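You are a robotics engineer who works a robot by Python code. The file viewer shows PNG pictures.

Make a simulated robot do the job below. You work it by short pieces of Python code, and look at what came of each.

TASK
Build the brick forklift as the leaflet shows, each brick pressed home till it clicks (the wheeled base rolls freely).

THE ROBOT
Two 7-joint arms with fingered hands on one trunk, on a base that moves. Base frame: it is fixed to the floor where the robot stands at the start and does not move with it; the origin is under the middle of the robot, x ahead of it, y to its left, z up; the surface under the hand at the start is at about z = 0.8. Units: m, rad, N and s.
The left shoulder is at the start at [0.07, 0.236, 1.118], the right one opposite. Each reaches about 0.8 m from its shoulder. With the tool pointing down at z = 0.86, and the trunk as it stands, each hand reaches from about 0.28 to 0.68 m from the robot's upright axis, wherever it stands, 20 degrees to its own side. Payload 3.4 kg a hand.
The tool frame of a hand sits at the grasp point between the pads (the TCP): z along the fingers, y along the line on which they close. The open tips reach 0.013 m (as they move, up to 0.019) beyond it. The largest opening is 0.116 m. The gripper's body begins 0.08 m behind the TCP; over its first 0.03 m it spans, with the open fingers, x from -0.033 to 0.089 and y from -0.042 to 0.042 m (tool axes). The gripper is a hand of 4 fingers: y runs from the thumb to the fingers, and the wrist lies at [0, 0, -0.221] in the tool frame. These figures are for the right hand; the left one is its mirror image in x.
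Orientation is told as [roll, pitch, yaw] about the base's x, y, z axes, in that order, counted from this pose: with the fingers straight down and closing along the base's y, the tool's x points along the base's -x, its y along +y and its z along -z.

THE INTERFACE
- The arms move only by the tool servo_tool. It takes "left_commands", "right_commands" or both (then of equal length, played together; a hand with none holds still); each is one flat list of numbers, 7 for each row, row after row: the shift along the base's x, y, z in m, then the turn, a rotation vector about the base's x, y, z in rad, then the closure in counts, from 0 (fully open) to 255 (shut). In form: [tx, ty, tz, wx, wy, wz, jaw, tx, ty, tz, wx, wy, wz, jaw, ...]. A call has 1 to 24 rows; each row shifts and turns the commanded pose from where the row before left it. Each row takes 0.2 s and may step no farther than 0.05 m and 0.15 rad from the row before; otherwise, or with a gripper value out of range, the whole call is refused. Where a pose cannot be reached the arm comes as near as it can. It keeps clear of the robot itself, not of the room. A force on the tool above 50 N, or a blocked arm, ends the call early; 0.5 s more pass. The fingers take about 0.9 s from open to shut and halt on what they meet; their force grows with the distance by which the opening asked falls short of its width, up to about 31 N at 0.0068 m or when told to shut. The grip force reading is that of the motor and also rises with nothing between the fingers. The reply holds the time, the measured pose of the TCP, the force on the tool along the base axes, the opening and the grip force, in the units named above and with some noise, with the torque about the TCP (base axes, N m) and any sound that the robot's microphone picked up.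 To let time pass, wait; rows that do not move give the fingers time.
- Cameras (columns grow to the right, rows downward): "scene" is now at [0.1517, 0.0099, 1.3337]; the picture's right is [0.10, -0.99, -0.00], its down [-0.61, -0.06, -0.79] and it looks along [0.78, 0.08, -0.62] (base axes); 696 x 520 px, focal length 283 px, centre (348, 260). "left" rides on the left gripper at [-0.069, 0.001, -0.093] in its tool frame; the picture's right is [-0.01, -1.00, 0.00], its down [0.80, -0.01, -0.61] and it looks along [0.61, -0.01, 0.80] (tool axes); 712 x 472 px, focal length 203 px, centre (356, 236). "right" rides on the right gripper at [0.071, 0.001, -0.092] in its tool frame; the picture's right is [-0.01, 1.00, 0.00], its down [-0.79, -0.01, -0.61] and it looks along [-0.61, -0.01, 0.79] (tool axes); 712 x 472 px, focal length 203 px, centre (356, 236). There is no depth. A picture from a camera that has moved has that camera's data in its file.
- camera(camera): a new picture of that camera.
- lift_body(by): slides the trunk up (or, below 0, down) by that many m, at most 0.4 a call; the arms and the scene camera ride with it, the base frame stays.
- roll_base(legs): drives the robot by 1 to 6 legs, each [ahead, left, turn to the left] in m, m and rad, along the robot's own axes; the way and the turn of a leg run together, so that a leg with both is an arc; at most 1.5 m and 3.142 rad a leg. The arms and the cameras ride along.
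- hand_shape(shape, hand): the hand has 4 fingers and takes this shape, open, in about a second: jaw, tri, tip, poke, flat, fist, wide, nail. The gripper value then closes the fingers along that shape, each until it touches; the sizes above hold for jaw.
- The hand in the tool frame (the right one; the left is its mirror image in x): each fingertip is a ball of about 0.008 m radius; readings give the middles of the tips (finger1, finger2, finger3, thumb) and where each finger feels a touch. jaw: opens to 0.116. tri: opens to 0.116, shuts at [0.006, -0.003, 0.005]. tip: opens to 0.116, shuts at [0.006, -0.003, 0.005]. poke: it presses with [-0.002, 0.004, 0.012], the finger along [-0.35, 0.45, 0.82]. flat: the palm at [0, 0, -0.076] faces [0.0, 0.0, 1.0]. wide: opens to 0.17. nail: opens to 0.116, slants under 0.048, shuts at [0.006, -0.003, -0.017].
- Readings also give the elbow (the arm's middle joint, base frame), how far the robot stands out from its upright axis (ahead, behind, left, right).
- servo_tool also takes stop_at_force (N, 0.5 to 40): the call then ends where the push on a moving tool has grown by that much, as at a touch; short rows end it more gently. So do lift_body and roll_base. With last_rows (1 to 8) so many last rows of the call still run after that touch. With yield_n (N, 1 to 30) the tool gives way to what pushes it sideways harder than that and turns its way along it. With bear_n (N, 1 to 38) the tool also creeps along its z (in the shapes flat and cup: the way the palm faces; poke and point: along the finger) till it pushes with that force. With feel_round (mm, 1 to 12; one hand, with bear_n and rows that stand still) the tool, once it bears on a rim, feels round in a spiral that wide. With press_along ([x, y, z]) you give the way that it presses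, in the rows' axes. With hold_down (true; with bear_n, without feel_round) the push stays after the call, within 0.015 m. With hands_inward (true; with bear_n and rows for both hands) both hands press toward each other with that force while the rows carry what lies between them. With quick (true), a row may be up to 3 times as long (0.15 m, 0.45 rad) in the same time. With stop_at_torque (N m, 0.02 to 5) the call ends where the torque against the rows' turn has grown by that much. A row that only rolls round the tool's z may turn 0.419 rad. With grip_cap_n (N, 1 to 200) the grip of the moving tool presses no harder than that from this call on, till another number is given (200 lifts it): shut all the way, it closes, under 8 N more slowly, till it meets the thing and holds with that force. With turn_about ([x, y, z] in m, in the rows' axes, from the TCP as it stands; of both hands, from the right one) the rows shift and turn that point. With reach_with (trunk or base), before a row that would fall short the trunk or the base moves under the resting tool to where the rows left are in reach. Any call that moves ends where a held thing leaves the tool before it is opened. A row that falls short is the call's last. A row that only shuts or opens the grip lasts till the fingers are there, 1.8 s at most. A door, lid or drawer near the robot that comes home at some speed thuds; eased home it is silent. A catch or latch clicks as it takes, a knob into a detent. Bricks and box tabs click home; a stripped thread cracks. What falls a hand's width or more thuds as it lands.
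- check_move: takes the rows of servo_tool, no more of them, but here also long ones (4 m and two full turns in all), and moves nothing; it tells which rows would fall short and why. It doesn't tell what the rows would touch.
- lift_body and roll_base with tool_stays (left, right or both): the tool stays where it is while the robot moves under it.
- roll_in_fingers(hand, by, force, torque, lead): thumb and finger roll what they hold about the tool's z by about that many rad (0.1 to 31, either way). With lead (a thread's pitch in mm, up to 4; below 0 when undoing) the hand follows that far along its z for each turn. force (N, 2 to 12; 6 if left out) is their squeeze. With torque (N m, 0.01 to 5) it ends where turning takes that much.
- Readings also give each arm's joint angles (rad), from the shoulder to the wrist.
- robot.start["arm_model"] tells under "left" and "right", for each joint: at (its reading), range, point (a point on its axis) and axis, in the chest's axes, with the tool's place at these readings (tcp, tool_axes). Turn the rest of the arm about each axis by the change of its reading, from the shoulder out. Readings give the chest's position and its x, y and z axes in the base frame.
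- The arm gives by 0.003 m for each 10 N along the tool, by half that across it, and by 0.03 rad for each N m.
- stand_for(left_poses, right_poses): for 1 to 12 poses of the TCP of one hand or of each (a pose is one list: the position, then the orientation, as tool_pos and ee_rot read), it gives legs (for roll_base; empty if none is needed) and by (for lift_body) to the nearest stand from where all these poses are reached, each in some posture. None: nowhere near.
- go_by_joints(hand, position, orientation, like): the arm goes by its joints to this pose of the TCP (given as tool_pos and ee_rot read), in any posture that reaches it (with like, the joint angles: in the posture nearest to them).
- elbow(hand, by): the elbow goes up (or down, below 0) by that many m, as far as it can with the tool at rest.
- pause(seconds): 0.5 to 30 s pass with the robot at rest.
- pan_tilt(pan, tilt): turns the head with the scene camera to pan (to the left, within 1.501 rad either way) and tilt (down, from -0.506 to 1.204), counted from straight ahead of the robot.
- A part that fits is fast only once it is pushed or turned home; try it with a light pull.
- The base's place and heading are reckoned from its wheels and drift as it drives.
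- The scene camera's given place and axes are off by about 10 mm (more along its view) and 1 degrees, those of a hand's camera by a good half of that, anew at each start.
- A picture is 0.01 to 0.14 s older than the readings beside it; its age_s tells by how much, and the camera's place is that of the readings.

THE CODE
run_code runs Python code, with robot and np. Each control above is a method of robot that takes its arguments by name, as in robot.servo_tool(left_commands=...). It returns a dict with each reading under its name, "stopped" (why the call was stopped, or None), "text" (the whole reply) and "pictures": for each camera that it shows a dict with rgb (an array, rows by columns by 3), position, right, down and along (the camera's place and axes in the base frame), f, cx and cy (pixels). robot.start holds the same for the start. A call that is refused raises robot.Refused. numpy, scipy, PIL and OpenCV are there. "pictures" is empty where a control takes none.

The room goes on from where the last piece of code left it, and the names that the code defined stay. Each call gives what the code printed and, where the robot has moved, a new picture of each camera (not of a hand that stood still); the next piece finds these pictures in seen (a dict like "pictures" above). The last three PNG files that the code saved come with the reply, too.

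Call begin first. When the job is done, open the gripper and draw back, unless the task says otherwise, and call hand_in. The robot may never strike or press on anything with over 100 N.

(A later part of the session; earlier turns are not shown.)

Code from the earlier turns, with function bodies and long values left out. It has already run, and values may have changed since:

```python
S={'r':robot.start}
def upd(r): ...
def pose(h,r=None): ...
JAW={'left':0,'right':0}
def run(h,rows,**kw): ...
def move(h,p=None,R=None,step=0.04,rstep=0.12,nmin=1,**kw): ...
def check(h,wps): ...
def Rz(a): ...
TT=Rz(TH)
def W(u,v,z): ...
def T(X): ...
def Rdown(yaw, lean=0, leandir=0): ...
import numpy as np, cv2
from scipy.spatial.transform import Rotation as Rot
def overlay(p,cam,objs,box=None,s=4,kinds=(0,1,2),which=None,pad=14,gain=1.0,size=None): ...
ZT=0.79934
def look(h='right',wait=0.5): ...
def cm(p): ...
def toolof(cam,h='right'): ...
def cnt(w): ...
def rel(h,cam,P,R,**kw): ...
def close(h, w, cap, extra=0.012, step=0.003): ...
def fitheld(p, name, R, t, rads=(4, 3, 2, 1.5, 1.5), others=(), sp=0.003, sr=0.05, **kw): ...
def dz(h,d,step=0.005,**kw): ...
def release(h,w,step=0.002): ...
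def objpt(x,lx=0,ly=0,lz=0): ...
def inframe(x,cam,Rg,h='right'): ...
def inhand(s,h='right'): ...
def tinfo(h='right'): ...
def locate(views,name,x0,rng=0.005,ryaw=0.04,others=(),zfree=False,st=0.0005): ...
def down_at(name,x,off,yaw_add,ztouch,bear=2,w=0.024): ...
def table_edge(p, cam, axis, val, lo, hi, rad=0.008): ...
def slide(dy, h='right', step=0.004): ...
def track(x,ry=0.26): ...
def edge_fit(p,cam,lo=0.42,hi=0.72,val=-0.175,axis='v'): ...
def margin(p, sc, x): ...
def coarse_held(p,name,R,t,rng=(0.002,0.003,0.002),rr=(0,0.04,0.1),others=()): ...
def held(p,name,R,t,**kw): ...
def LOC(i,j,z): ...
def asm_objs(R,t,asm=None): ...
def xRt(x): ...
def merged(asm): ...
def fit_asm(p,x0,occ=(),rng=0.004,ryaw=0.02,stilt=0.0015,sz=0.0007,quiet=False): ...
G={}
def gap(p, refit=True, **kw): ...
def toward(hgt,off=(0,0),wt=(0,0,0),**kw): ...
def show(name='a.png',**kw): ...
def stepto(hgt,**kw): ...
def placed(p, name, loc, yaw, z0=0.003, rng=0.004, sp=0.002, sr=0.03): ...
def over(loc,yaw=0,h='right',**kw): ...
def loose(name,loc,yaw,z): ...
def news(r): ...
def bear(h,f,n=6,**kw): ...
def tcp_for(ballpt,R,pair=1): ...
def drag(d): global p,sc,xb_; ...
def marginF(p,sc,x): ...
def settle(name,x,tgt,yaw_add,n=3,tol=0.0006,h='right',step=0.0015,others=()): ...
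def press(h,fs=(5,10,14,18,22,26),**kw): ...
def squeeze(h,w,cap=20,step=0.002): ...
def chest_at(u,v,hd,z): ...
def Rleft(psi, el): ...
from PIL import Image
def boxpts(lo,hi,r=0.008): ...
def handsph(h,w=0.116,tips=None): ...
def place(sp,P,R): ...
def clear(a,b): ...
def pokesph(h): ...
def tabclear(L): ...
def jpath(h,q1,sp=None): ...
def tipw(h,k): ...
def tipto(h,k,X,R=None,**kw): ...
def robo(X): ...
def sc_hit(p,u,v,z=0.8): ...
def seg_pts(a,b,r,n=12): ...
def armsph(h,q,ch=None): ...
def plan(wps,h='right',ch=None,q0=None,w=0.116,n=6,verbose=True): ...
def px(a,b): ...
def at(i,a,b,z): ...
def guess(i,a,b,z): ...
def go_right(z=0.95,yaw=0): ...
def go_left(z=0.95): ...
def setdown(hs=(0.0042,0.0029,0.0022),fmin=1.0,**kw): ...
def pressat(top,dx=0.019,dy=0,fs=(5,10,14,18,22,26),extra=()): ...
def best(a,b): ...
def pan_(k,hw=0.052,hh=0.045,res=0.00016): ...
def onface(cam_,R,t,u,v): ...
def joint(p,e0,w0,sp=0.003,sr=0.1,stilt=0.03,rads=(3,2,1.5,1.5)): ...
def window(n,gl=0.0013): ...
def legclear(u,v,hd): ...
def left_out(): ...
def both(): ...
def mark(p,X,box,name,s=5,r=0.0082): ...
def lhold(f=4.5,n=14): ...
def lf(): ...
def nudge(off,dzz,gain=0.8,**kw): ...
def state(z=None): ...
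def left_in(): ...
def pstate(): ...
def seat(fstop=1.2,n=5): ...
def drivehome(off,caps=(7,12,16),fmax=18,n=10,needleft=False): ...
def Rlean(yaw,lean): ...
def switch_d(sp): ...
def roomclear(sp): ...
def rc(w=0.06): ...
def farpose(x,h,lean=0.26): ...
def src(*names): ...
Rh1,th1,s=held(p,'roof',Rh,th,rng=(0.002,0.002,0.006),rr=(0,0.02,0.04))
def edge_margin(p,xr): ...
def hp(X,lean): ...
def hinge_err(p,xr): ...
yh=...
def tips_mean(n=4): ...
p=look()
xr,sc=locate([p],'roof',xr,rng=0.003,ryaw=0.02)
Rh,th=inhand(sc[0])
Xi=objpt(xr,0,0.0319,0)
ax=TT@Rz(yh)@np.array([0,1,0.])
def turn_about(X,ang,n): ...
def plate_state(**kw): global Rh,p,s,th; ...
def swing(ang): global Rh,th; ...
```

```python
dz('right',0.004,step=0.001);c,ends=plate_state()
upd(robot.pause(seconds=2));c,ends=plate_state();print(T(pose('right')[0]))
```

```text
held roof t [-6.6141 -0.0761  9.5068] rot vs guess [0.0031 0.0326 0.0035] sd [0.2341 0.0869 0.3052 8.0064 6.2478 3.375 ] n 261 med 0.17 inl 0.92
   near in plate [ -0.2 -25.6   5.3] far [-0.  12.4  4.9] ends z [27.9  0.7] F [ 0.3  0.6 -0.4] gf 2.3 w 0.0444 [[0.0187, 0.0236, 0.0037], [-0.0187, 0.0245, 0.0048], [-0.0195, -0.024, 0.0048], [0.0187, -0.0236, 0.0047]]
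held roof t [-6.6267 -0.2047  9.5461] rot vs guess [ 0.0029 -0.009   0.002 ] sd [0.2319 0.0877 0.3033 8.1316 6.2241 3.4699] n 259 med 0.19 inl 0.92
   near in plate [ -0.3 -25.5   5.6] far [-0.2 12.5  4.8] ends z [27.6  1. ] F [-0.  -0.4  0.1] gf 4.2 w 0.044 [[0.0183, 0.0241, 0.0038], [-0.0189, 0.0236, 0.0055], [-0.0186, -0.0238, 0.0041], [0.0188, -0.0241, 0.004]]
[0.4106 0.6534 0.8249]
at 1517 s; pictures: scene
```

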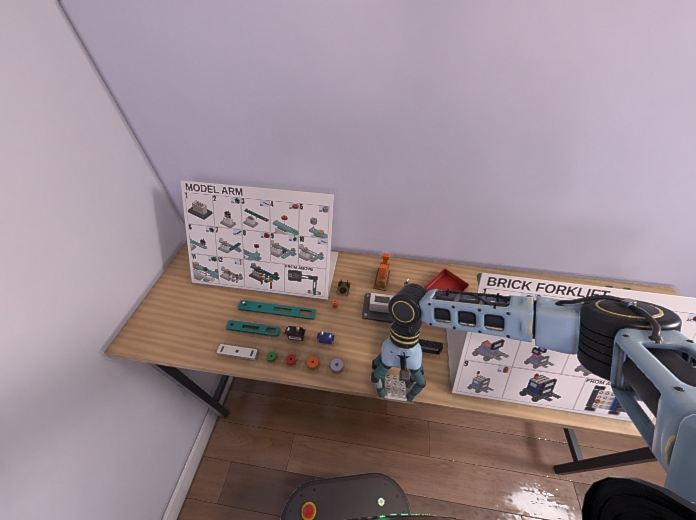

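```python
Hn=np.array([0.019,0,0.0047])
def hn(u,z,lean): R=Rdown(yh,lean,yh);return W(u,0.6534,z)-R@Hn,R
print(T(pose('right')[0]+pose('right')[1]@Hn))
move('right',*hn(0.393,0.818,-0.15),step=0.003,rstep=0.05);c,ends=plate_state()
move('right',*hn(0.385,0.812,0.1),step=0.003,rstep=0.05);c,ends=plate_state()
move('right',*hn(0.379,0.8065,0.25),step=0.002,rstep=0.05);c,ends=plate_state()
tp,tR=toolof(cm(p));print(T(tp+tR@Hn))
```

```text
[0.3914 0.6541 0.8289]
held roof t [-6.6498 -0.1812  9.3978] rot vs guess [-0.0033  0.0082  0.0075] sd [0.2207 0.0915 0.2959 8.4898 6.3576 3.679 ] n 261 med 0.15 inl 0.97
   near in plate [ -0.1 -25.6   5.2] far [-0.3 12.4  4.7] ends z [14.9  6.1] F [-0.   0.   0.3] gf 4.1 w 0.0442 [[0.0181, 0.0232, 0.0035], [-0.0183, 0.0235, 0.0039], [-0.0196, -0.0245, 0.0056], [0.0188, -0.0231, 0.0043]]
held roof t [-6.6264 -0.2031  9.5899] rot vs guess [ 0.0069 -0.0041 -0.0021] sd [0.2289 0.0889 0.3    8.3209 6.1736 3.5891] n 260 med 0.20 inl 0.94
   near in plate [ -0.1 -25.5   5.5] far [-0.2 12.5  4.9] ends z [ 4.9 12.1] F [ 0.  -0.5 -0. ] gf 3.5 w 0.0433 [[0.0191, 0.0239, 0.0053], [-0.0192, 0.0243, 0.0053], [-0.0191, -0.024, 0.0054], [0.0183, -0.0241, 0.0037]]
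held roof t [-6.7772 -0.1939  9.7427] rot vs guess [-0.0044  0.0004  0.0003] sd [0.2367 0.0891 0.3083 8.2114 6.174  3.5681] n 262 med 0.19 inl 0.95
   near in plate [ -0.1 -25.7   5.7] far [-0.2 12.3  5. ] ends z [ 0.6 17.6] F [ 0.2  0.1 -0.2] gf 4.8 w 0.0448 [[0.019, 0.024, 0.0057], [-0.0189, 0.0238, 0.0054], [-0.019, -0.0242, 0.0055], [0.0199, -0.0241, 0.0048]]
[0.3791 0.6531 0.8069]
at 1524 s; pictures: scene, right
```

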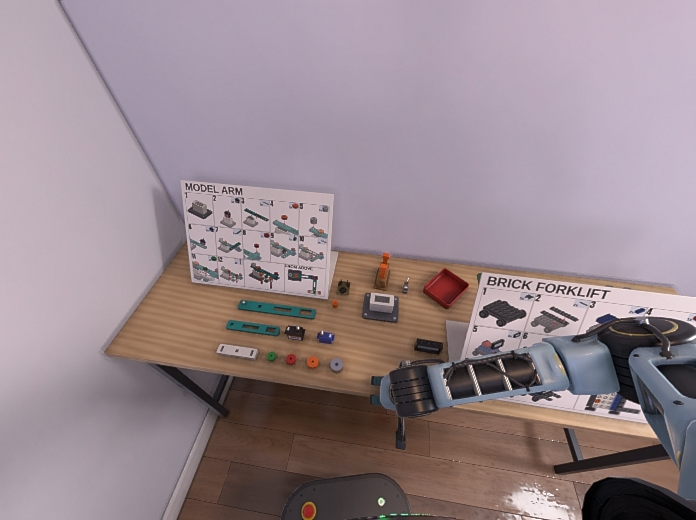

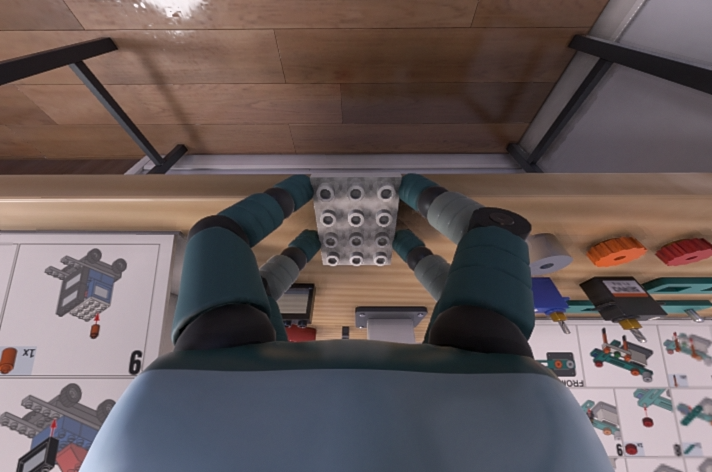

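```python
dz('right',-0.003,step=0.001);c,ends=plate_state()
for k in range(6):
    run('right',[[0,0,-0.0005,0,0,0,JAW['right']]]*2+[[0,0,0,0,0,0,JAW['right']]]*2);c,ends=plate_state()
    if c[0][2]<3.3 or c[1][2]>5.8 or S['r']['right_mean force'][2]>7: break
```

```text
held roof t [-6.754  -0.1072  9.7571] rot vs guess [ 0.0009 -0.0041 -0.001 ] sd [0.2333 0.0894 0.304  8.2347 6.1587 3.5652] n 263 med 0.18 inl 0.93
   near in plate [ -0.  -25.6   5.8] far [-0.1 12.4  5. ] ends z [-2.2 15. ] F [0.2 0.5 0.2] gf 2.1 w 0.0441 [[0.0196, 0.0238, 0.0054], [-0.0191, 0.0243, 0.0055], [-0.0182, -0.0238, 0.0053], [0.0199, -0.0243, 0.0048]]
held roof t [-6.7292 -0.11    9.6348] rot vs guess [-0.0001  0.0075  0.0004] sd [0.2307 0.0885 0.3019 8.3399 6.2483 3.6059] n 262 med 0.19 inl 0.91
   near in plate [ -0.  -25.7   5.5] far [-0.1 12.3  5. ] ends z [-4.1 12.7] F [-0. -0. -0.] gf 2.3 w 0.0438 [[0.0197, 0.024, 0.005], [-0.0194, 0.0235, 0.0049], [-0.0192, -0.0241, 0.0051], [0.0188, -0.0242, 0.0038]]
held roof t [-6.7419 -0.1197  9.7202] rot vs guess [ 0.0026 -0.0033 -0.    ] sd [0.2303 0.0877 0.3018 8.1946 6.2409 3.5183] n 261 med 0.18 inl 0.96
   near in plate [ -0.  -25.7   5.6] far [-0.1 12.3  5. ] ends z [-4.2 12.7] F [ 0.1  0.2 -0.3] gf 2.9 w 0.0441 [[0.0195, 0.0247, 0.0054], [-0.0185, 0.0236, 0.0048], [-0.0187, -0.0239, 0.004], [0.0187, -0.0244, 0.0037]]
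held roof t [-6.7812 -0.312   9.7836] rot vs guess [-0.0053 -0.0033 -0.0006] sd [0.2375 0.0892 0.3106 8.2877 6.2284 3.5942] n 260 med 0.21 inl 0.95
   near in plate [ -0.3 -25.7   5.8] far [-0.4 12.3  5. ] ends z [-4.4 12.8] F [-0.1  0.3 -0.1] gf 3.0 w 0.0446 [[0.0189, 0.024, 0.0047], [-0.0183, 0.0241, 0.0048], [-0.0188, -0.0233, 0.0041], [0.0189, -0.0241, 0.0046]]
held roof t [-6.7648 -0.3168  9.7701] rot vs guess [0.0006 0.0002 0.0001] sd [0.2357 0.0888 0.3085 8.283  6.2203 3.5817] n 260 med 0.21 inl 0.94
   near in plate [ -0.3 -25.7   5.8] far [-0.4 12.3  5. ] ends z [-6.2 11. ] F [ 0.2 -0.2 -0.1] gf 3.2 w 0.0446 [[0.0189, 0.0232, 0.0055], [-0.0186, 0.0236, 0.0052], [-0.0191, -0.0237, 0.0051], [0.0188, -0.024, 0.0048]]
held roof t [-6.6932 -0.2328  9.5275] rot vs guess [0.0064 0.0046 0.002 ] sd [0.2268 0.0888 0.2987 8.1653 6.1218 3.5434] n 258 med 0.18 inl 0.97
   near in plate [ -0.1 -25.6   5.4] far [-0.3 12.4  4.8] ends z [-6.3 10.6] F [-0.7  0.   2.7] gf 3.1 w 0.044 [[0.0189, 0.0245, 0.0045], [-0.0174, 0.024, 0.0049], [-0.0174, -0.0279, 0.0072], [0.0183, -0.0239, 0.0053]]
held roof t [-6.6696 -0.2341  9.5074] rot vs guess [ 0.001  -0.      0.0002] sd [0.227  0.0889 0.2984 8.1795 6.114  3.5374] n 258 med 0.18 inl 0.98
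   near in plate [ -0.1 -25.6   5.4] far [-0.3 12.4  4.8] ends z [-6.3 10.6] F [-0.5 -0.   2.6] gf 2.5 w 0.044 [[0.0197, 0.0242, 0.0053], [-0.018, 0.0235, 0.0046], [-0.0168, -0.0287, 0.0082], [0.0193, -0.0243, 0.0058]]
at 1536 s; pictures: scene, right
```

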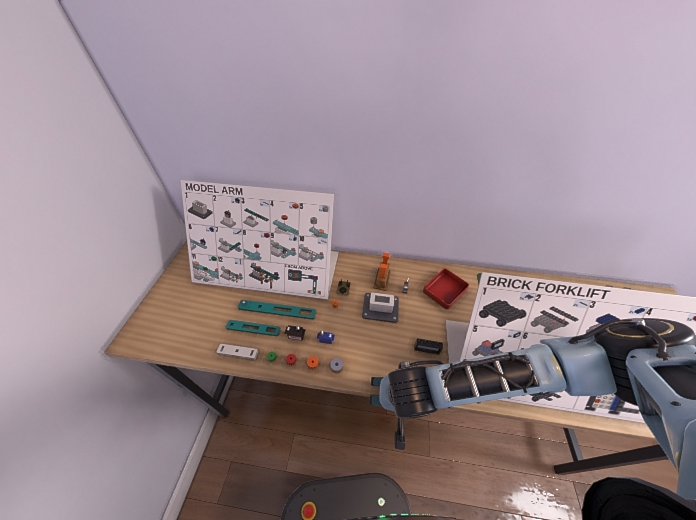

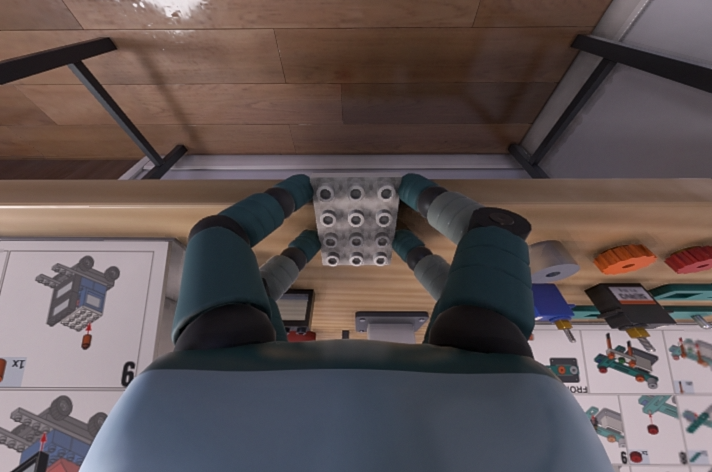

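```python
dz('right',0.002,step=0.001)
P,R=pose('right');Xn=T(P+R@Hn);print(Xn)
w_=[hn(0.381,Xn[2],0.42)];plan(w_,w=0.05);r=check('right',w_);print(r['text'][:100])
move('right',*w_[0],step=0.002,rstep=0.04);c,ends=plate_state()
for k in range(7):
    run('right',[[0,0,-0.0005,0,0,0,JAW['right']]]*2+[[0,0,0,0,0,0,JAW['right']]]*2);c,ends=plate_state()
    if c[0][2]<3.3 or c[1][2]>5.8 or S['r']['right_mean force'][2]>7: break
```

```text
[0.3812 0.6549 0.8007]
[0.396 0.653 0.813] q [-0.09  0.58 -0.94  2.07 -0.14 -1.42 -0.28] err 0.0000 margin 0.44 hand e1,e2,wall [ 70. 267. 374.] arm [147. 371. 417.]
every row is in reach
right fingertips at the last pose, as now bent (base frame): [[0.513, 0.589, 0.8], [0.547, 0.581, 0.815], [0.532, 0.523, 0.816], [0.499, 0.531, 0.8]]
every row is in reach
right fingertips at the last pose, as now bent (base frame): [[0.513, 0.589, 0
held roof t [-6.834  -0.2649  9.7996] rot vs guess [-0.0055 -0.0047 -0.0017] sd [0.2364 0.0909 0.3114 8.3158 6.2724 3.6421] n 259 med 0.20 inl 0.97
   near in plate [ -0.2 -25.7   5.8] far [-0.3 12.3  5.1] ends z [-6.6 20.6] F [-0.  -0.3  0.1] gf 3.1 w 0.044 [[0.019, 0.024, 0.0055], [-0.0195, 0.0245, 0.0056], [-0.0191, -0.0237, 0.0045], [0.0187, -0.0243, 0.0049]]
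held roof t [-6.7346 -0.257   9.6975] rot vs guess [-0.0001  0.0011 -0.0005] sd [0.2566 0.0895 0.3276 8.2607 6.3297 3.6801] n 252 med 0.18 inl 0.97
   near in plate [ -0.2 -25.6   5.7] far [-0.3 12.4  5. ] ends z [-6.6 20.4] F [ 0.1 -0.4  0. ] gf 3.4 w 0.044 [[0.0188, 0.0243, 0.0051], [-0.0195, 0.0242, 0.0044], [-0.0179, -0.0239, 0.0037], [0.0188, -0.0238, 0.0045]]
held roof t [-6.651  -0.24    9.4869] rot vs guess [0.0037 0.0038 0.0002] sd [0.2522 0.0887 0.3226 8.2186 6.2849 3.6695] n 251 med 0.17 inl 0.96
   near in plate [ -0.2 -25.6   5.4] far [-0.3 12.4  4.8] ends z [-10.   16.8] F [-0.1  0.4  0.7] gf 2.7 w 0.044 [[0.0192, 0.024, 0.0045], [-0.0186, 0.024, 0.0054], [-0.0186, -0.0242, 0.005], [0.0189, -0.0241, 0.0055]]
held roof t [-6.7609 -0.3776  9.2036] rot vs guess [ 0.007   0.0043 -0.0022] sd [0.2594 0.0891 0.3268 8.4063 6.6102 3.6428] n 258 med 0.21 inl 0.93
   near in plate [ -0.3 -25.7   5. ] far [-0.3 12.3  4.6] ends z [-10.1  16.5] F [-0.1 -1.2  2.6] gf 2.9 w 0.0441 [[0.0187, 0.0242, 0.0037], [-0.0195, 0.0241, 0.0041], [-0.0198, -0.0238, 0.0047], [0.0184, -0.0244, 0.0059]]
held roof t [-6.7623 -0.2787  8.9964] rot vs guess [ 0.0012  0.0012 -0.0001] sd [0.2518 0.0868 0.3162 8.1863 6.6365 3.5341] n 256 med 0.20 inl 0.96
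   near in plate [ -0.2 -25.7   4.7] far [-0.2 12.3  4.4] ends z [-10.   16.5] F [-0.2  0.4  3.4] gf 2.8 w 0.0443 [[0.0183, 0.0238, 0.004], [-0.0191, 0.0236, 0.0035], [-0.0194, -0.0236, 0.0049], [0.0189, -0.0241, 0.0054]]
held roof t [-6.9068 -0.4453  8.5974] rot vs guess [-0.0083  0.008  -0.0006] sd [0.2677 0.088  0.3299 8.2331 6.2622 3.636 ] n 256 med 0.20 inl 0.93
   near in plate [ -0.4 -25.9   4.1] far [-0.4 12.1  4.1] ends z [-9.8 16.2] F [ 0.3 -1.3  5.3] gf 3.5 w 0.044 [[0.019, 0.0237, 0.0036], [-0.0195, 0.0247, 0.0033], [-0.0187, -0.0242, 0.0052], [0.0193, -0.0244, 0.0046]]
held roof t [-7.1019 -0.6471  8.3499] rot vs guess [0.001  0.0131 0.001 ] sd [0.2712 0.0885 0.3367 8.1786 6.1463 3.6566] n 246 med 0.18 inl 0.95
   near in plate [ -0.6 -26.1   3.5] far [-0.6 11.8  4. ] ends z [-9.5 15.7] F [ 0.5 -1.3  5.8] gf 4.6 w 0.0443 [[0.0191, 0.0231, 0.0056], [-0.0186, 0.0227, 0.0041], [-0.0192, -0.0242, 0.005], [0.0195, -0.0234, 0.0037]]
held roof t [-7.34   -0.5914  7.1753] rot vs guess [0.0003 0.0569 0.0031] sd [0.2771 0.0888 0.3386 7.7027 5.8394 3.5026] n 237 med 0.20 inl 0.93
   near in plate [ -0.5 -26.5   0.9] far [-0.6 11.4  3.5] ends z [-8.2 13.7] F [ 0.8 -1.2  5.9] gf 5.8 w 0.0446 [[0.0191, 0.0242, 0.0041], [-0.018, 0.0238, 0.0047], [-0.0165, -0.0255, 0.0074], [0.0192, -0.0237, 0.0044]]
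at 1549 s; pictures: scene, right
```

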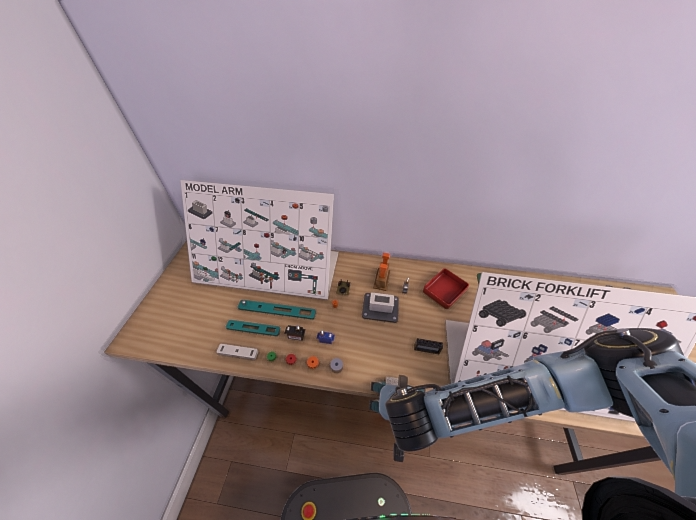

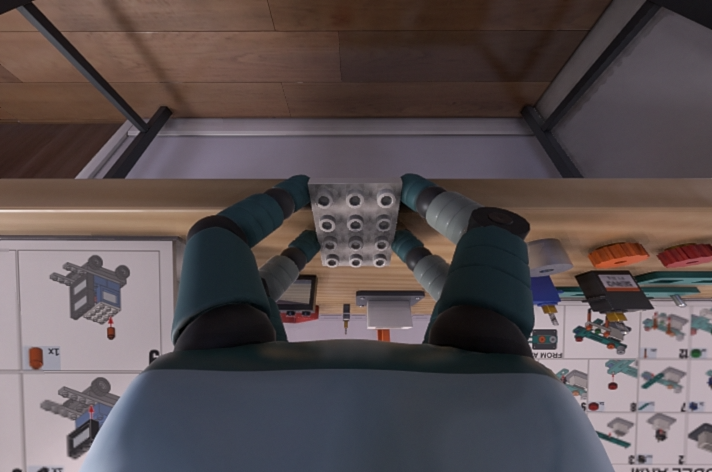

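```python
dz('right',0.008,step=0.002);c,ends=plate_state()
move('right',*hn(0.400,0.815,0.0),step=0.003,rstep=0.05);c,ends=plate_state()
upd(robot.pause(seconds=4));c,ends=plate_state();print(Rot.from_matrix(Rh).as_rotvec())
Image.fromarray(overlay(p,*s,size=(1200,1000),gain=1.0,pad=25)).save('a.png')
```

```text
held roof t [-7.1473 -0.2995  7.9807] rot vs guess [-0.002   0.0032  0.0013] sd [0.2438 0.0862 0.3101 7.6235 5.8818 3.3185] n 255 med 0.20 inl 0.93
   near in plate [ -0.2 -26.3   1.6] far [-0.3 11.6  4.3] ends z [-3.3 18.4] F [-0.1  0.  -0. ] gf 6.1 w 0.0451 [[0.0187, 0.0242, 0.0044], [-0.0186, 0.0245, 0.0042], [-0.0187, -0.024, 0.0056], [0.0195, -0.0237, 0.0047]]
held roof t [-7.1962 -0.3366  8.1827] rot vs guess [ 0.0034 -0.0103 -0.003 ] sd [0.2476 0.0859 0.311  7.5733 5.86   3.3705] n 256 med 0.21 inl 0.91
   near in plate [ -0.3 -26.4   2.1] far [-0.3 11.6  4.4] ends z [13.9 10. ] F [ 0.5 -0.1 -0.1] gf 2.2 w 0.0443 [[0.0201, 0.0238, 0.0049], [-0.0187, 0.0242, 0.0054], [-0.0191, -0.024, 0.0054], [0.0177, -0.0245, 0.0051]]
held roof t [-7.1907 -0.0528  8.0088] rot vs guess [0.0017 0.0033 0.0017] sd [0.2426 0.0845 0.3092 7.6203 5.7923 3.4477] n 256 med 0.20 inl 0.93
   near in plate [  0.1 -26.4   1.8] far [-0.1 11.6  4.3] ends z [14.1 10. ] F [-0.2 -0.2  0.1] gf 2.3 w 0.0442 [[0.0193, 0.023, 0.0048], [-0.0198, 0.0232, 0.0042], [-0.0183, -0.024, 0.0052], [0.0177, -0.024, 0.0039]]
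[ 2.1961 -2.1877 -0.0802]
at 1559 s; pictures: scene, right, a.png
```

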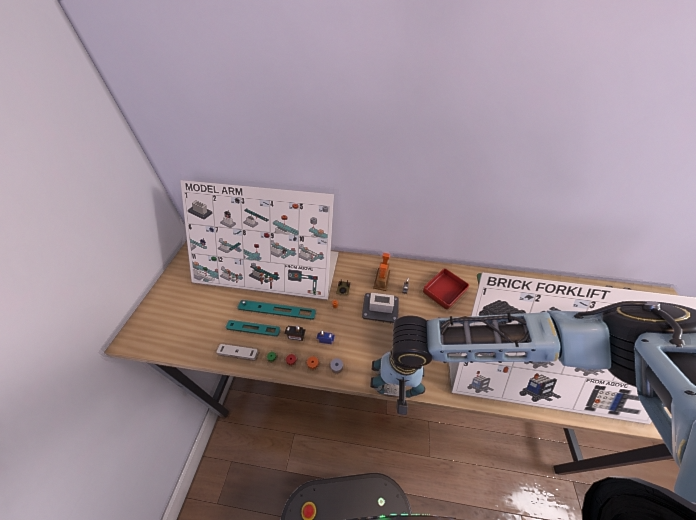

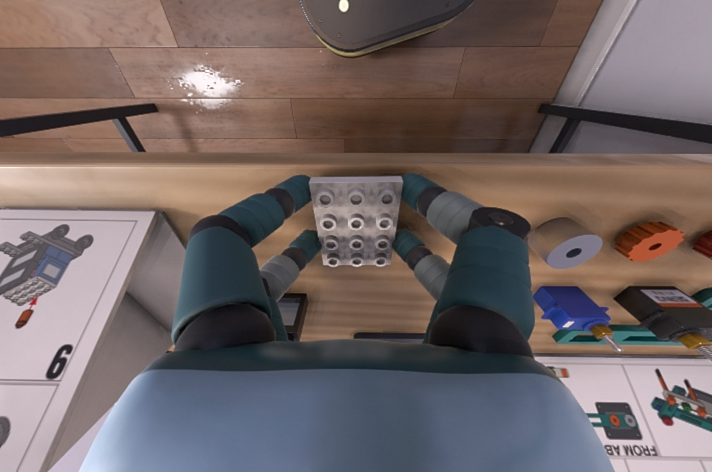

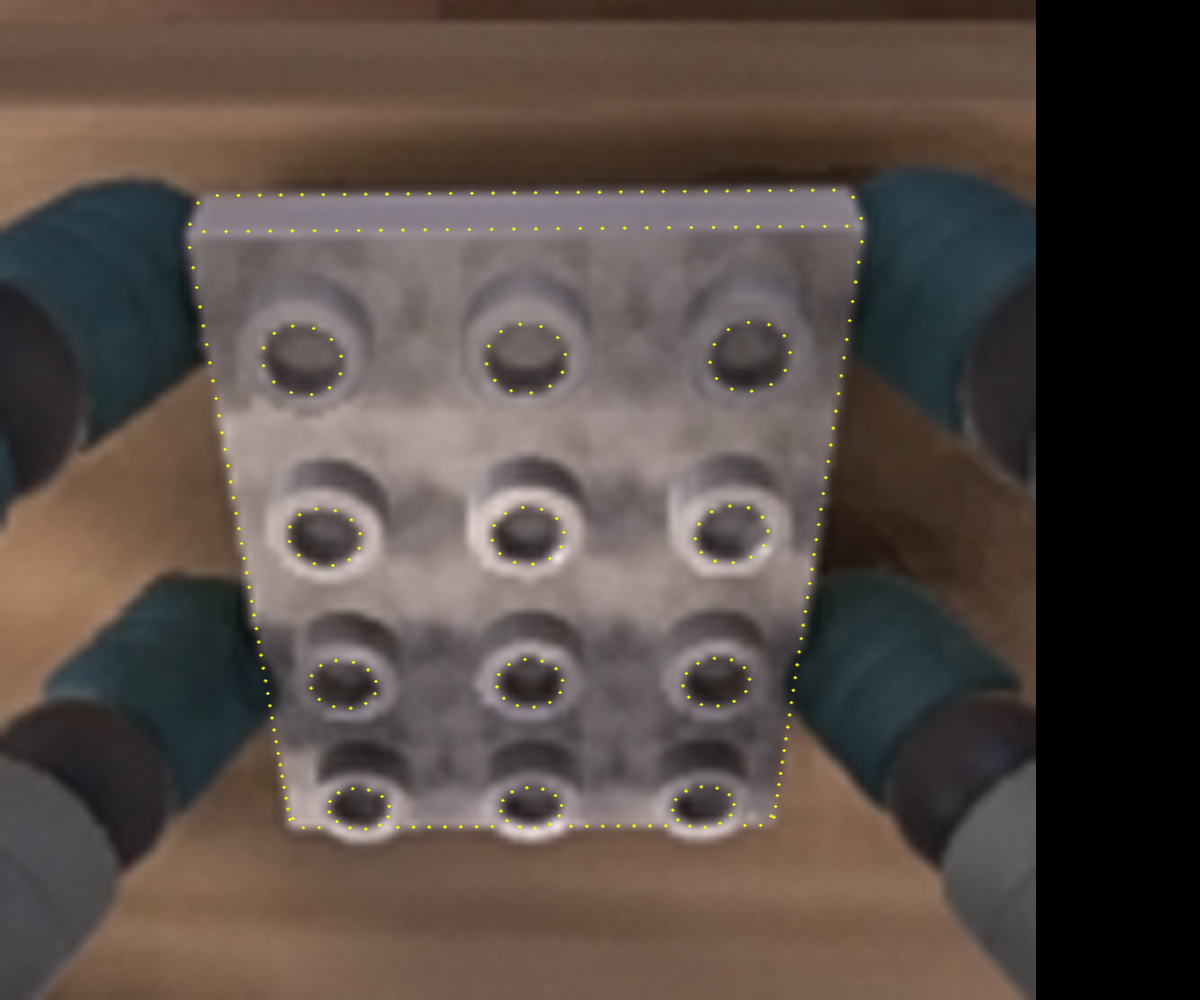

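```python
dz('right',0.05,step=0.008);move('right',W(0.42,0.67,0.92),step=0.012);c,ends=plate_state()
go_right(z=0.96)
c,ends=plate_state();rc(0.05)
```

```text
held roof t [-7.166  -0.2084  8.0101] rot vs guess [-0.0037  0.0005 -0.0011] sd [0.2476 0.0889 0.3161 7.7772 5.8139 3.4661] n 256 med 0.21 inl 0.97
   near in plate [ -0.1 -26.3   1.8] far [-0.2 11.6  4.3] ends z [114.4 110.2] F [0.1 0.1 0.2] gf 4.5 w 0.0453 [[0.0193, 0.024, 0.0049], [-0.0189, 0.0239, 0.0042], [-0.0192, -0.0239, 0.0047], [0.0182, -0.0246, 0.004]]
drive [-0.0374  0.7127 -0.013 ] None []
{'e1': np.float64(0.10522648047218848), 'e2': np.float64(0.45327652424111803), 'wall': np.float64(0.39481453659223037)} [[0.0193, 0.0241, 0.0043], [-0.0189, 0.0245, 0.0049], [-0.019, -0.0242, 0.0045], [0.0189, -0.024, 0.0039]]
drive [-0.0404  0.1745  0.    ] None []
drive [ 0.1827  0.1813 -0.007 ] None []
[ 0.5651 -0.0828  0.9615] [1.196, 1.203, -1.513, 2.112, 1.302, -1.393, -0.658]
held roof t [-7.3178 -0.1454  8.64  ] rot vs guess [-0.0092  0.0103 -0.0003] sd [0.2601 0.0974 0.342  7.7564 5.757  3.4284] n 253 med 0.14 inl 0.92
   near in plate [ -0.1 -26.6   2.1] far [-0.2 11.3  5. ] ends z [156.2 151.2] F [-0.1 -0.  -0.3] gf 1.7 w 0.0446 [[0.0184, 0.0241, 0.0044], [-0.0186, 0.0242, 0.0046], [-0.0198, -0.0244, 0.0047], [0.0183, -0.024, 0.0036]]
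hand e1 0.116 e2 0.885 wall 0.176 | arm e1 0.162 e2 0.917 wall 0.190 switch 0.182 [1.196, 1.203, -1.513, 2.112, 1.302, -1.393, -0.658] elbow [ 0.365 -0.303  1.248]
at 1582 s; pictures: scene, right, left
```

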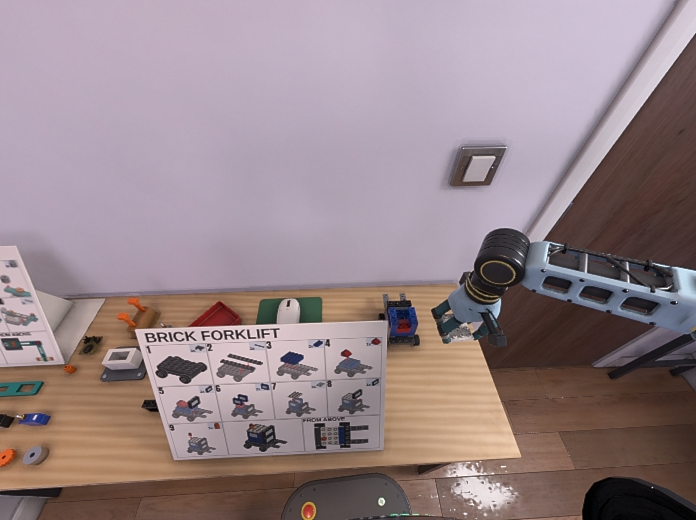

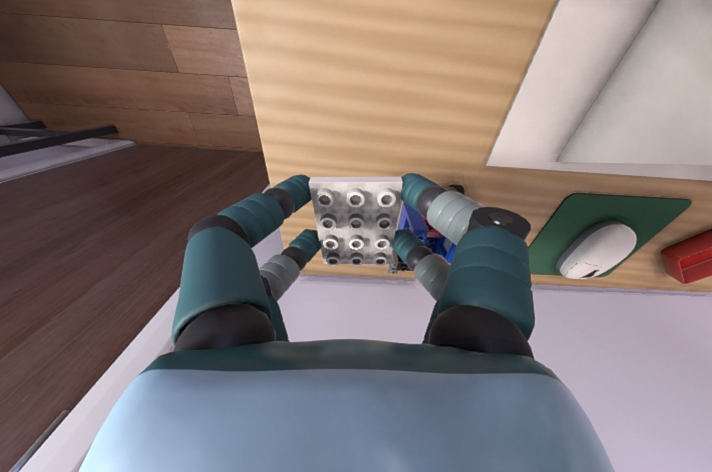

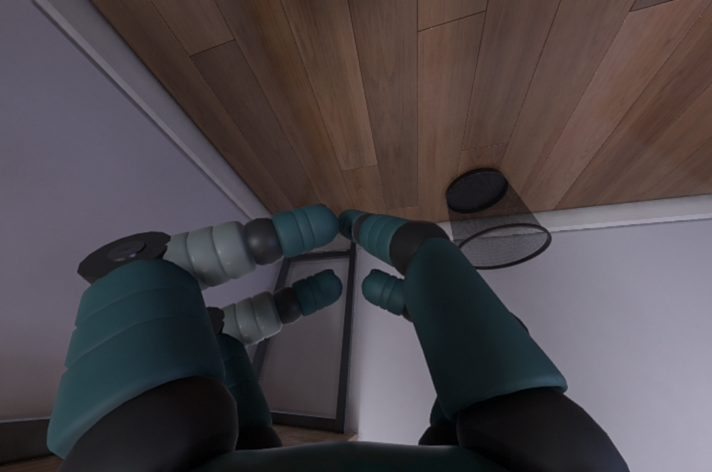

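```python
G.update(name='roof',loc=LOC(2,1.5,0.064),yaw=0.0,Rh=Rh,th=th,Rh0=Rh,th0=th,h='right')
yy=np.pi/2-0.045
wps=[(W(0.58,-0.08,0.96),Rdown(0.7)),(W(0.61,-0.05,0.96),Rdown(yy)),(W(0.65,0.005,0.955),Rdown(yy))]
plan(wps,w=0.05)
for P_w,R_w in wps: move('right',P_w,R_w,step=0.012,rstep=0.1)
c,ends=plate_state();G.update(Rh=Rh,th=th,Rh0=Rh,th0=th)
e,w=gap(p,refit=False,rng=0.016,ryaw=0.06);show();rc(0.05)
```

```text
[ 0.58 -0.08  0.96] q [ 1.19  1.15 -1.49  2.03  1.31 -1.4  -1.37] err 0.0000 margin 0.41 hand e1,e2,wall [110. 882. 163.] arm [160. 911. 171.]
[ 0.61 -0.05  0.96] q [ 1.3   0.99 -1.59  1.91  1.35 -1.39 -2.16] err 0.0000 margin 0.50 hand e1,e2,wall [ 91. 853. 129.] arm [143. 876. 141.]
[0.65  0.005 0.955] q [ 1.35  0.75 -1.64  1.69  1.38 -1.38 -2.13] err 0.0000 margin 0.62 hand e1,e2,wall [ 64. 794.  89.] arm [120. 815. 101.]
held roof t [-7.1542  0.0874  8.3423] rot vs guess [0.0051 0.0072 0.003 ] sd [0.2338 0.0799 0.2962 7.4044 5.4933 3.2236] n 257 med 0.15 inl 0.87
   near in plate [  0.2 -26.4   1.6] far [ 0.  11.5  4.8] ends z [152.3 146.9] F [ 0.1 -0.5 -0. ] gf 5.6 w 0.0443 [[0.0194, 0.0241, 0.0056], [-0.0192, 0.0237, 0.0047], [-0.0204, -0.0241, 0.0044], [0.0187, -0.024, 0.005]]
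asm [ 0.6496  0.0047 -0.0614  0.8217 -0.0004 -0.    ] n 1133 med 0.29 inl 0.80
  GAP mm [ 6.95  8.59 53.57] rot [-0.0844  0.0015  0.0139]
hand e1 0.064 e2 0.794 wall 0.089 | arm e1 0.122 e2 0.815 wall 0.104 switch 0.108 [1.29, 0.759, -1.548, 1.717, 1.342, -1.431, -2.131] elbow [ 0.458 -0.228  1.227]
at 1590 s; pictures: scene, right, a.png
```

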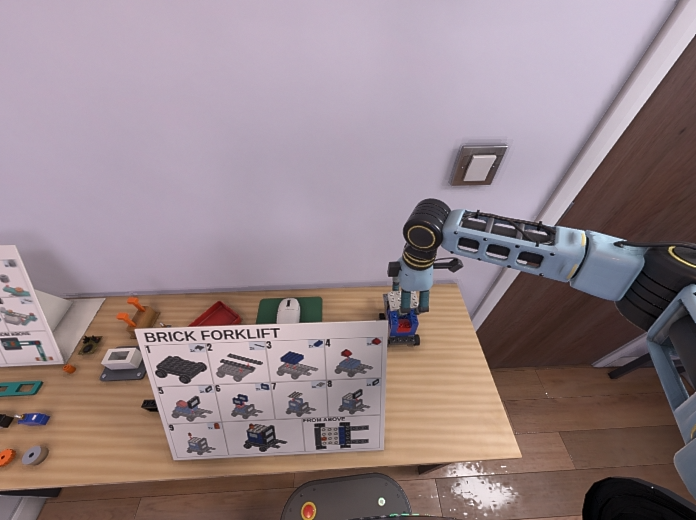

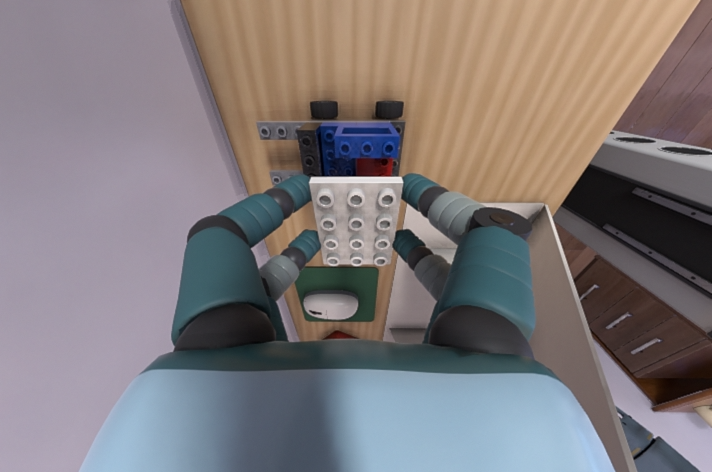

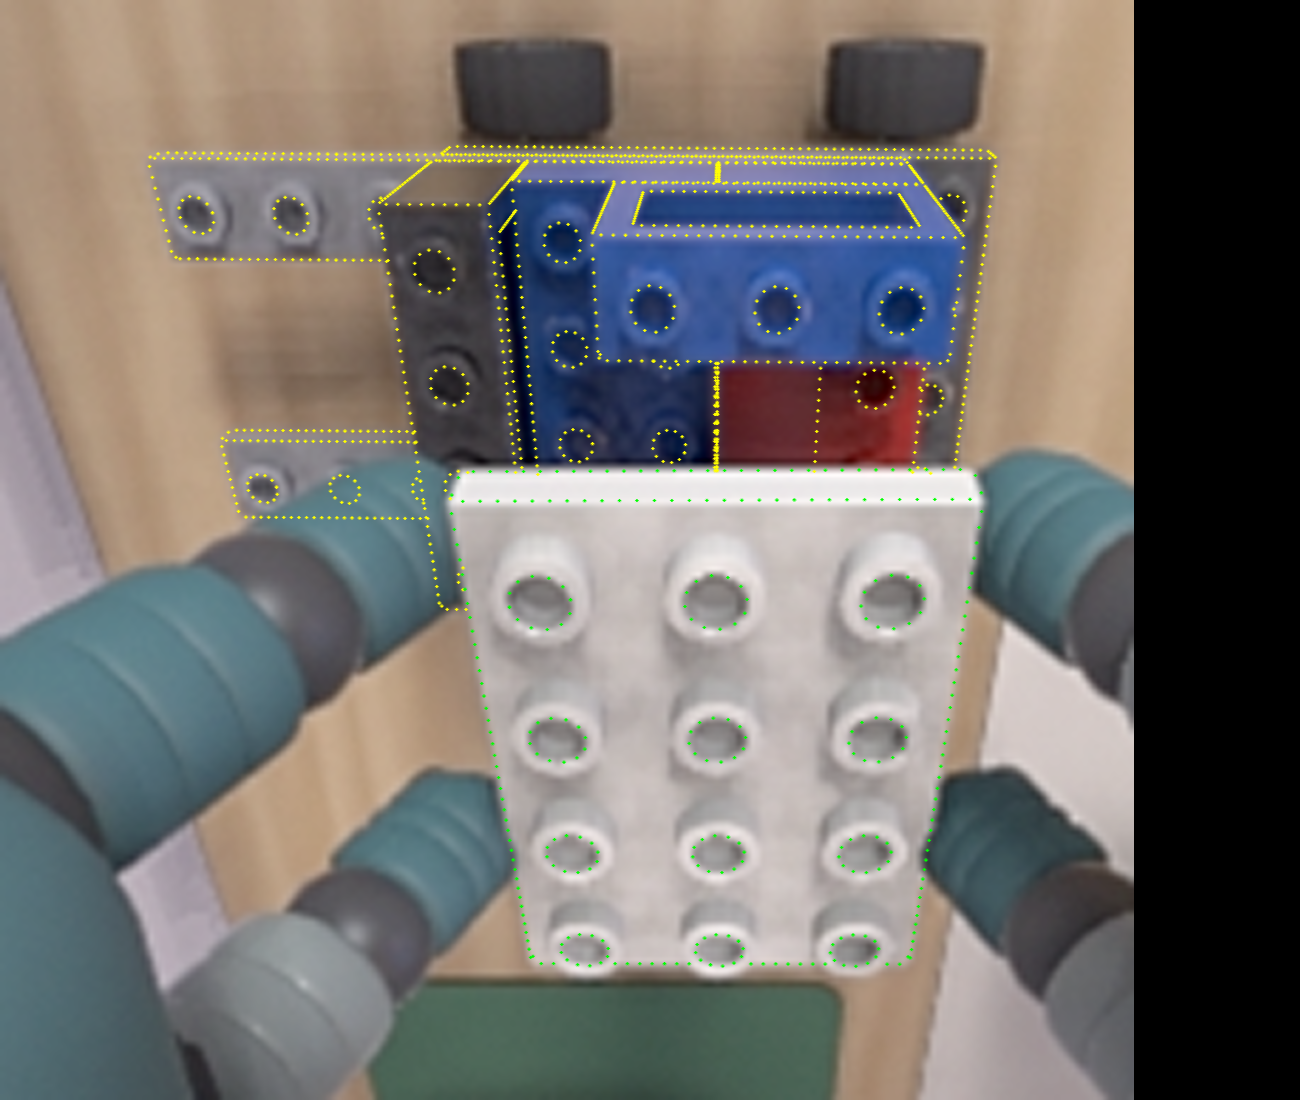

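```python
for hh,st in ((0.025,0.006),(0.012,0.003),(0.0075,0.0015),(0.0062,0.001)):
    G['Rh0'],G['th0']=G['Rh'],G['th'];toward(hh,step=st,rstep=0.04,stop_at_force=3);e,w=gap(look(),rng=0.003,ryaw=0.0);print(S['r']['right_mean force'])
show();rc(0.05)
```

```text
held roof t [-7.167   0.0675  8.1714] rot vs guess [ 0.0006 -0.0078 -0.0004] sd [0.2183 0.0772 0.2778 6.1725 5.2105 3.0879] n 252 med 0.18 inl 0.87
asm [ 0.6498  0.0031 -0.0574  0.8208 -0.0005  0.0003] n 946 med 0.24 inl 0.86
  GAP mm [ 0.9  -0.47 23.35] rot [ 0.0085 -0.0005 -0.0068]
[0.13, 0.37, -0.17]
held roof t [-7.2361 -0.0348  8.5615] rot vs guess [-0.0003  0.0035  0.0008] sd [0.2148 0.0754 0.277  5.9982 4.7791 3.0618] n 254 med 0.18 inl 0.89
asm [ 0.6491  0.0043 -0.0594  0.8208 -0.0006  0.0003] n 904 med 0.22 inl 0.87
  GAP mm [ 0.11 -0.91 12.59] rot [-0.0044  0.0009  0.0013]
[0.02, -0.21, 0.08]
held roof t [-7.1623 -0.0839  8.3241] rot vs guess [-0.0002  0.0054 -0.0022] sd [0.2128 0.0752 0.2746 5.9282 4.7347 3.0357] n 256 med 0.16 inl 0.91
asm [ 0.6486  0.0032 -0.0569  0.8207 -0.0007  0.0002] n 874 med 0.23 inl 0.84
  GAP mm [-0.09 -0.76  7.93] rot [-0.009  -0.0002  0.0022]
[0.54, -0.09, 0.29]
held roof t [-7.0999  0.0231  8.2463] rot vs guess [ 0.0003 -0.0001  0.0015] sd [0.2117 0.076  0.2733 5.9974 4.7835 3.0793] n 257 med 0.15 inl 0.87
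asm [ 0.6495  0.0039 -0.0562  0.8213 -0.0005 -0.    ] n 893 med 0.24 inl 0.83
  GAP mm [0.37 0.18 6.65] rot [-0.0004  0.0002  0.0001]
[-0.24, 0.12, -0.38]
hand e1 0.069 e2 0.808 wall 0.096 | arm e1 0.107 e2 0.838 wall 0.113 switch 0.108 [1.178, 0.813, -1.555, 1.696, 1.314, -1.271, -2.19] elbow [ 0.44  -0.235  1.209]
at 1599 s; pictures: scene, right, a.png
```

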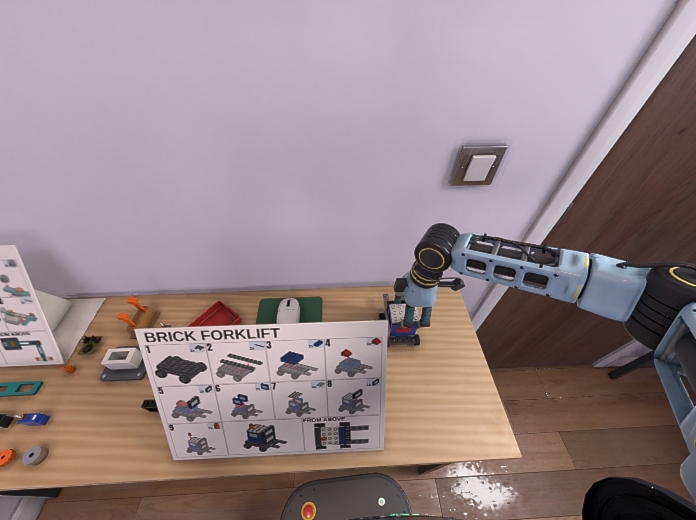

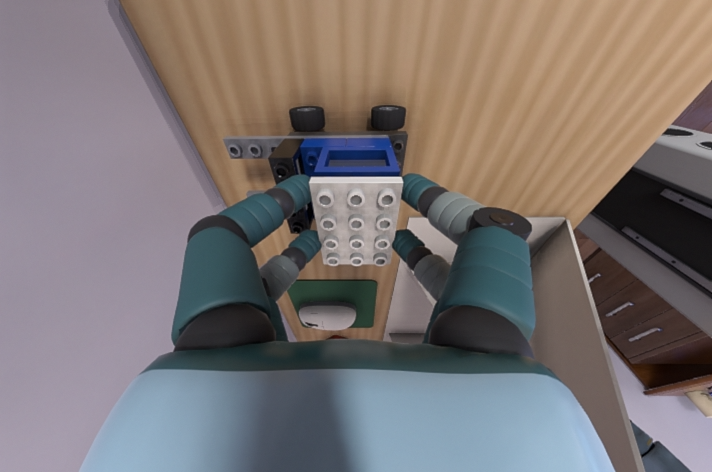

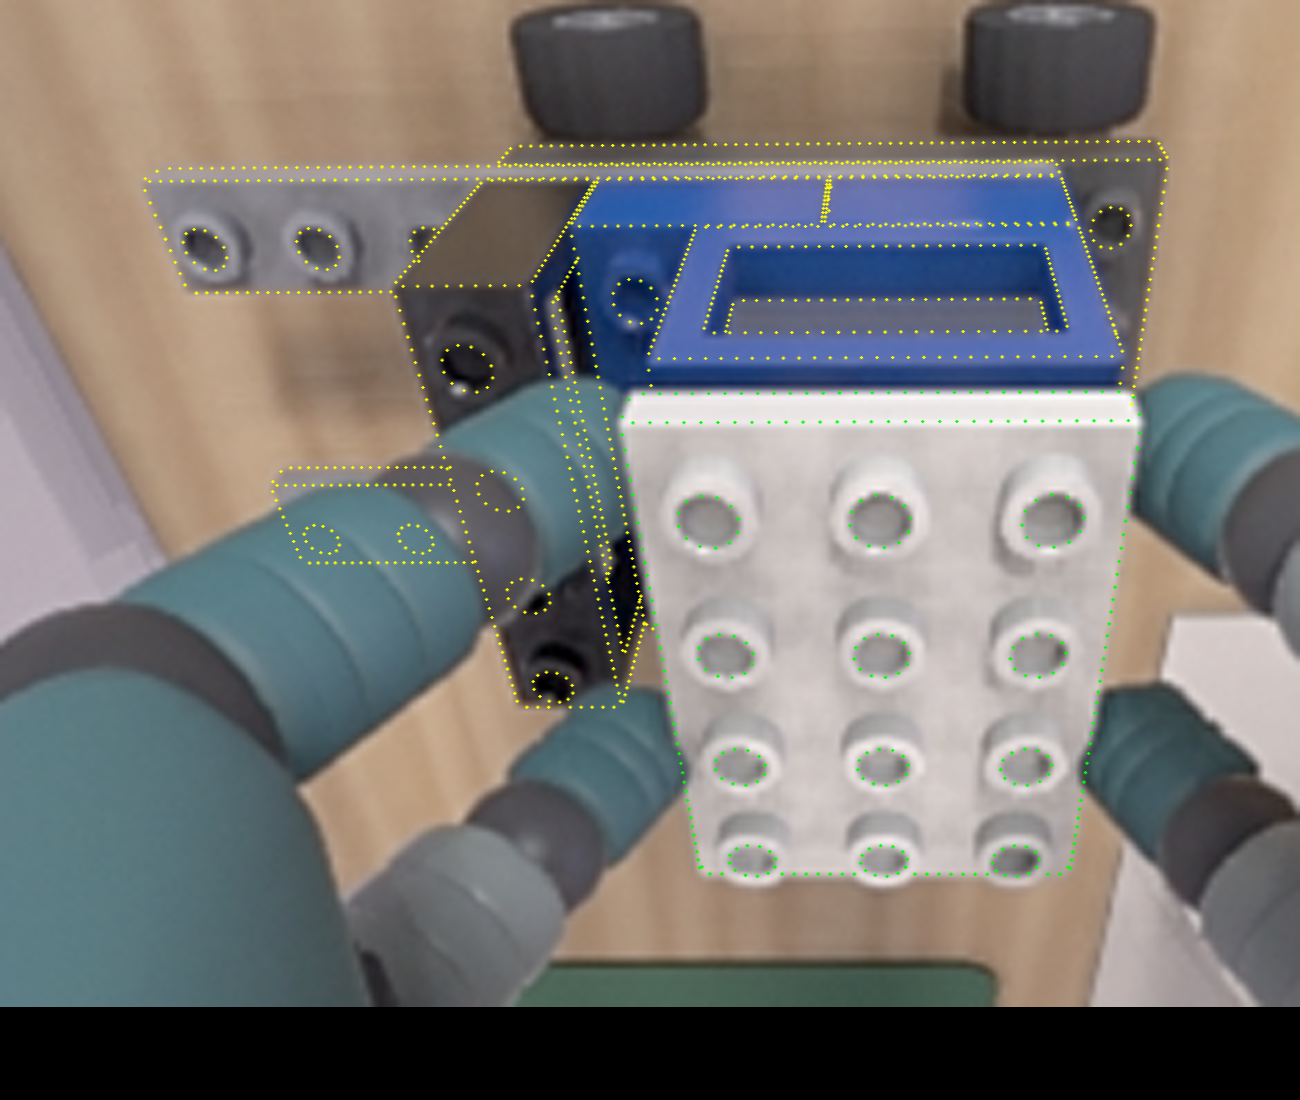

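```python
e,w=setdown(hs=(0.0052,0.0041,0.0030,0.0023),fmin=1.2);tinfo()
```

```text
held roof t [-7.1779 -0.0919  8.3472] rot vs guess [-0.0004 -0.0088 -0.0023] sd [0.2155 0.0766 0.2736 6.1911 5.367  3.1136] n 255 med 0.21 inl 0.84
asm [ 0.6497  0.0038 -0.0578  0.8203 -0.0006  0.0003] n 864 med 0.26 inl 0.87
  GAP mm [ 0.37 -0.25  5.39] rot [0.0177 0.0015 0.0035]
  F [0.19, 0.08, -0.56] M [0.0, 0.02, -0.01]
held roof t [-7.2231 -0.0108  8.2233] rot vs guess [-0.0028 -0.0035  0.    ] sd [0.2146 0.077  0.2736 6.1965 5.1527 3.1245] n 254 med 0.20 inl 0.89
asm [ 0.6502  0.004  -0.0678  0.8218 -0.0008 -0.    ] n 865 med 0.24 inl 0.86
  GAP mm [-0.2  -0.05  3.58] rot [-0.0007 -0.0008  0.0046]
  F [0.05, 0.02, -0.34] M [0.01, 0.0, 0.0]
held roof t [-7.3015 -0.0371  8.301 ] rot vs guess [ 0.0054 -0.0048 -0.001 ] sd [0.2187 0.0786 0.2797 6.1946 5.0425 3.1341] n 253 med 0.21 inl 0.90
asm [ 0.6503  0.004  -0.0675  0.8218 -0.0008  0.    ] n 865 med 0.23 inl 0.87
  GAP mm [-0.21  0.05  3.54] rot [ 0.0044 -0.0062  0.0051]
  F [0.23, 0.7, 0.16] M [0.03, -0.02, -0.03]
held roof t [-7.2128 -0.1208  7.8003] rot vs guess [ 0.0004 -0.0007 -0.0026] sd [0.2158 0.0771 0.2756 6.0901 4.8737 3.082 ] n 255 med 0.20 inl 0.88
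asm [ 0.6501  0.0039 -0.0672  0.8221 -0.0003  0.0001] n 868 med 0.24 inl 0.90
  GAP mm [-0.13 -0.01  3.36] rot [ 0.0064 -0.004   0.0011]
  F [-0.06, -0.8, 2.44] M [0.06, -0.04, 0.03]
w 0.044 gf 3.6 F [-0.06, -0.8, 2.44] M [0.06, -0.04, 0.03] z 0.9064
  tips [[0.0184, 0.0293, 0.0053], [-0.0191, 0.0307, 0.0036], [-0.0194, -0.0298, 0.0055], [0.018, -0.0298, 0.0033]]
  touch [[0.0186, 0.0244, 0.0055], [-0.0187, 0.0238, 0.0047], [-0.019, -0.0237, 0.0052], [0.0181, -0.0231, 0.0041]]
at 1605 s; pictures: scene, right
```

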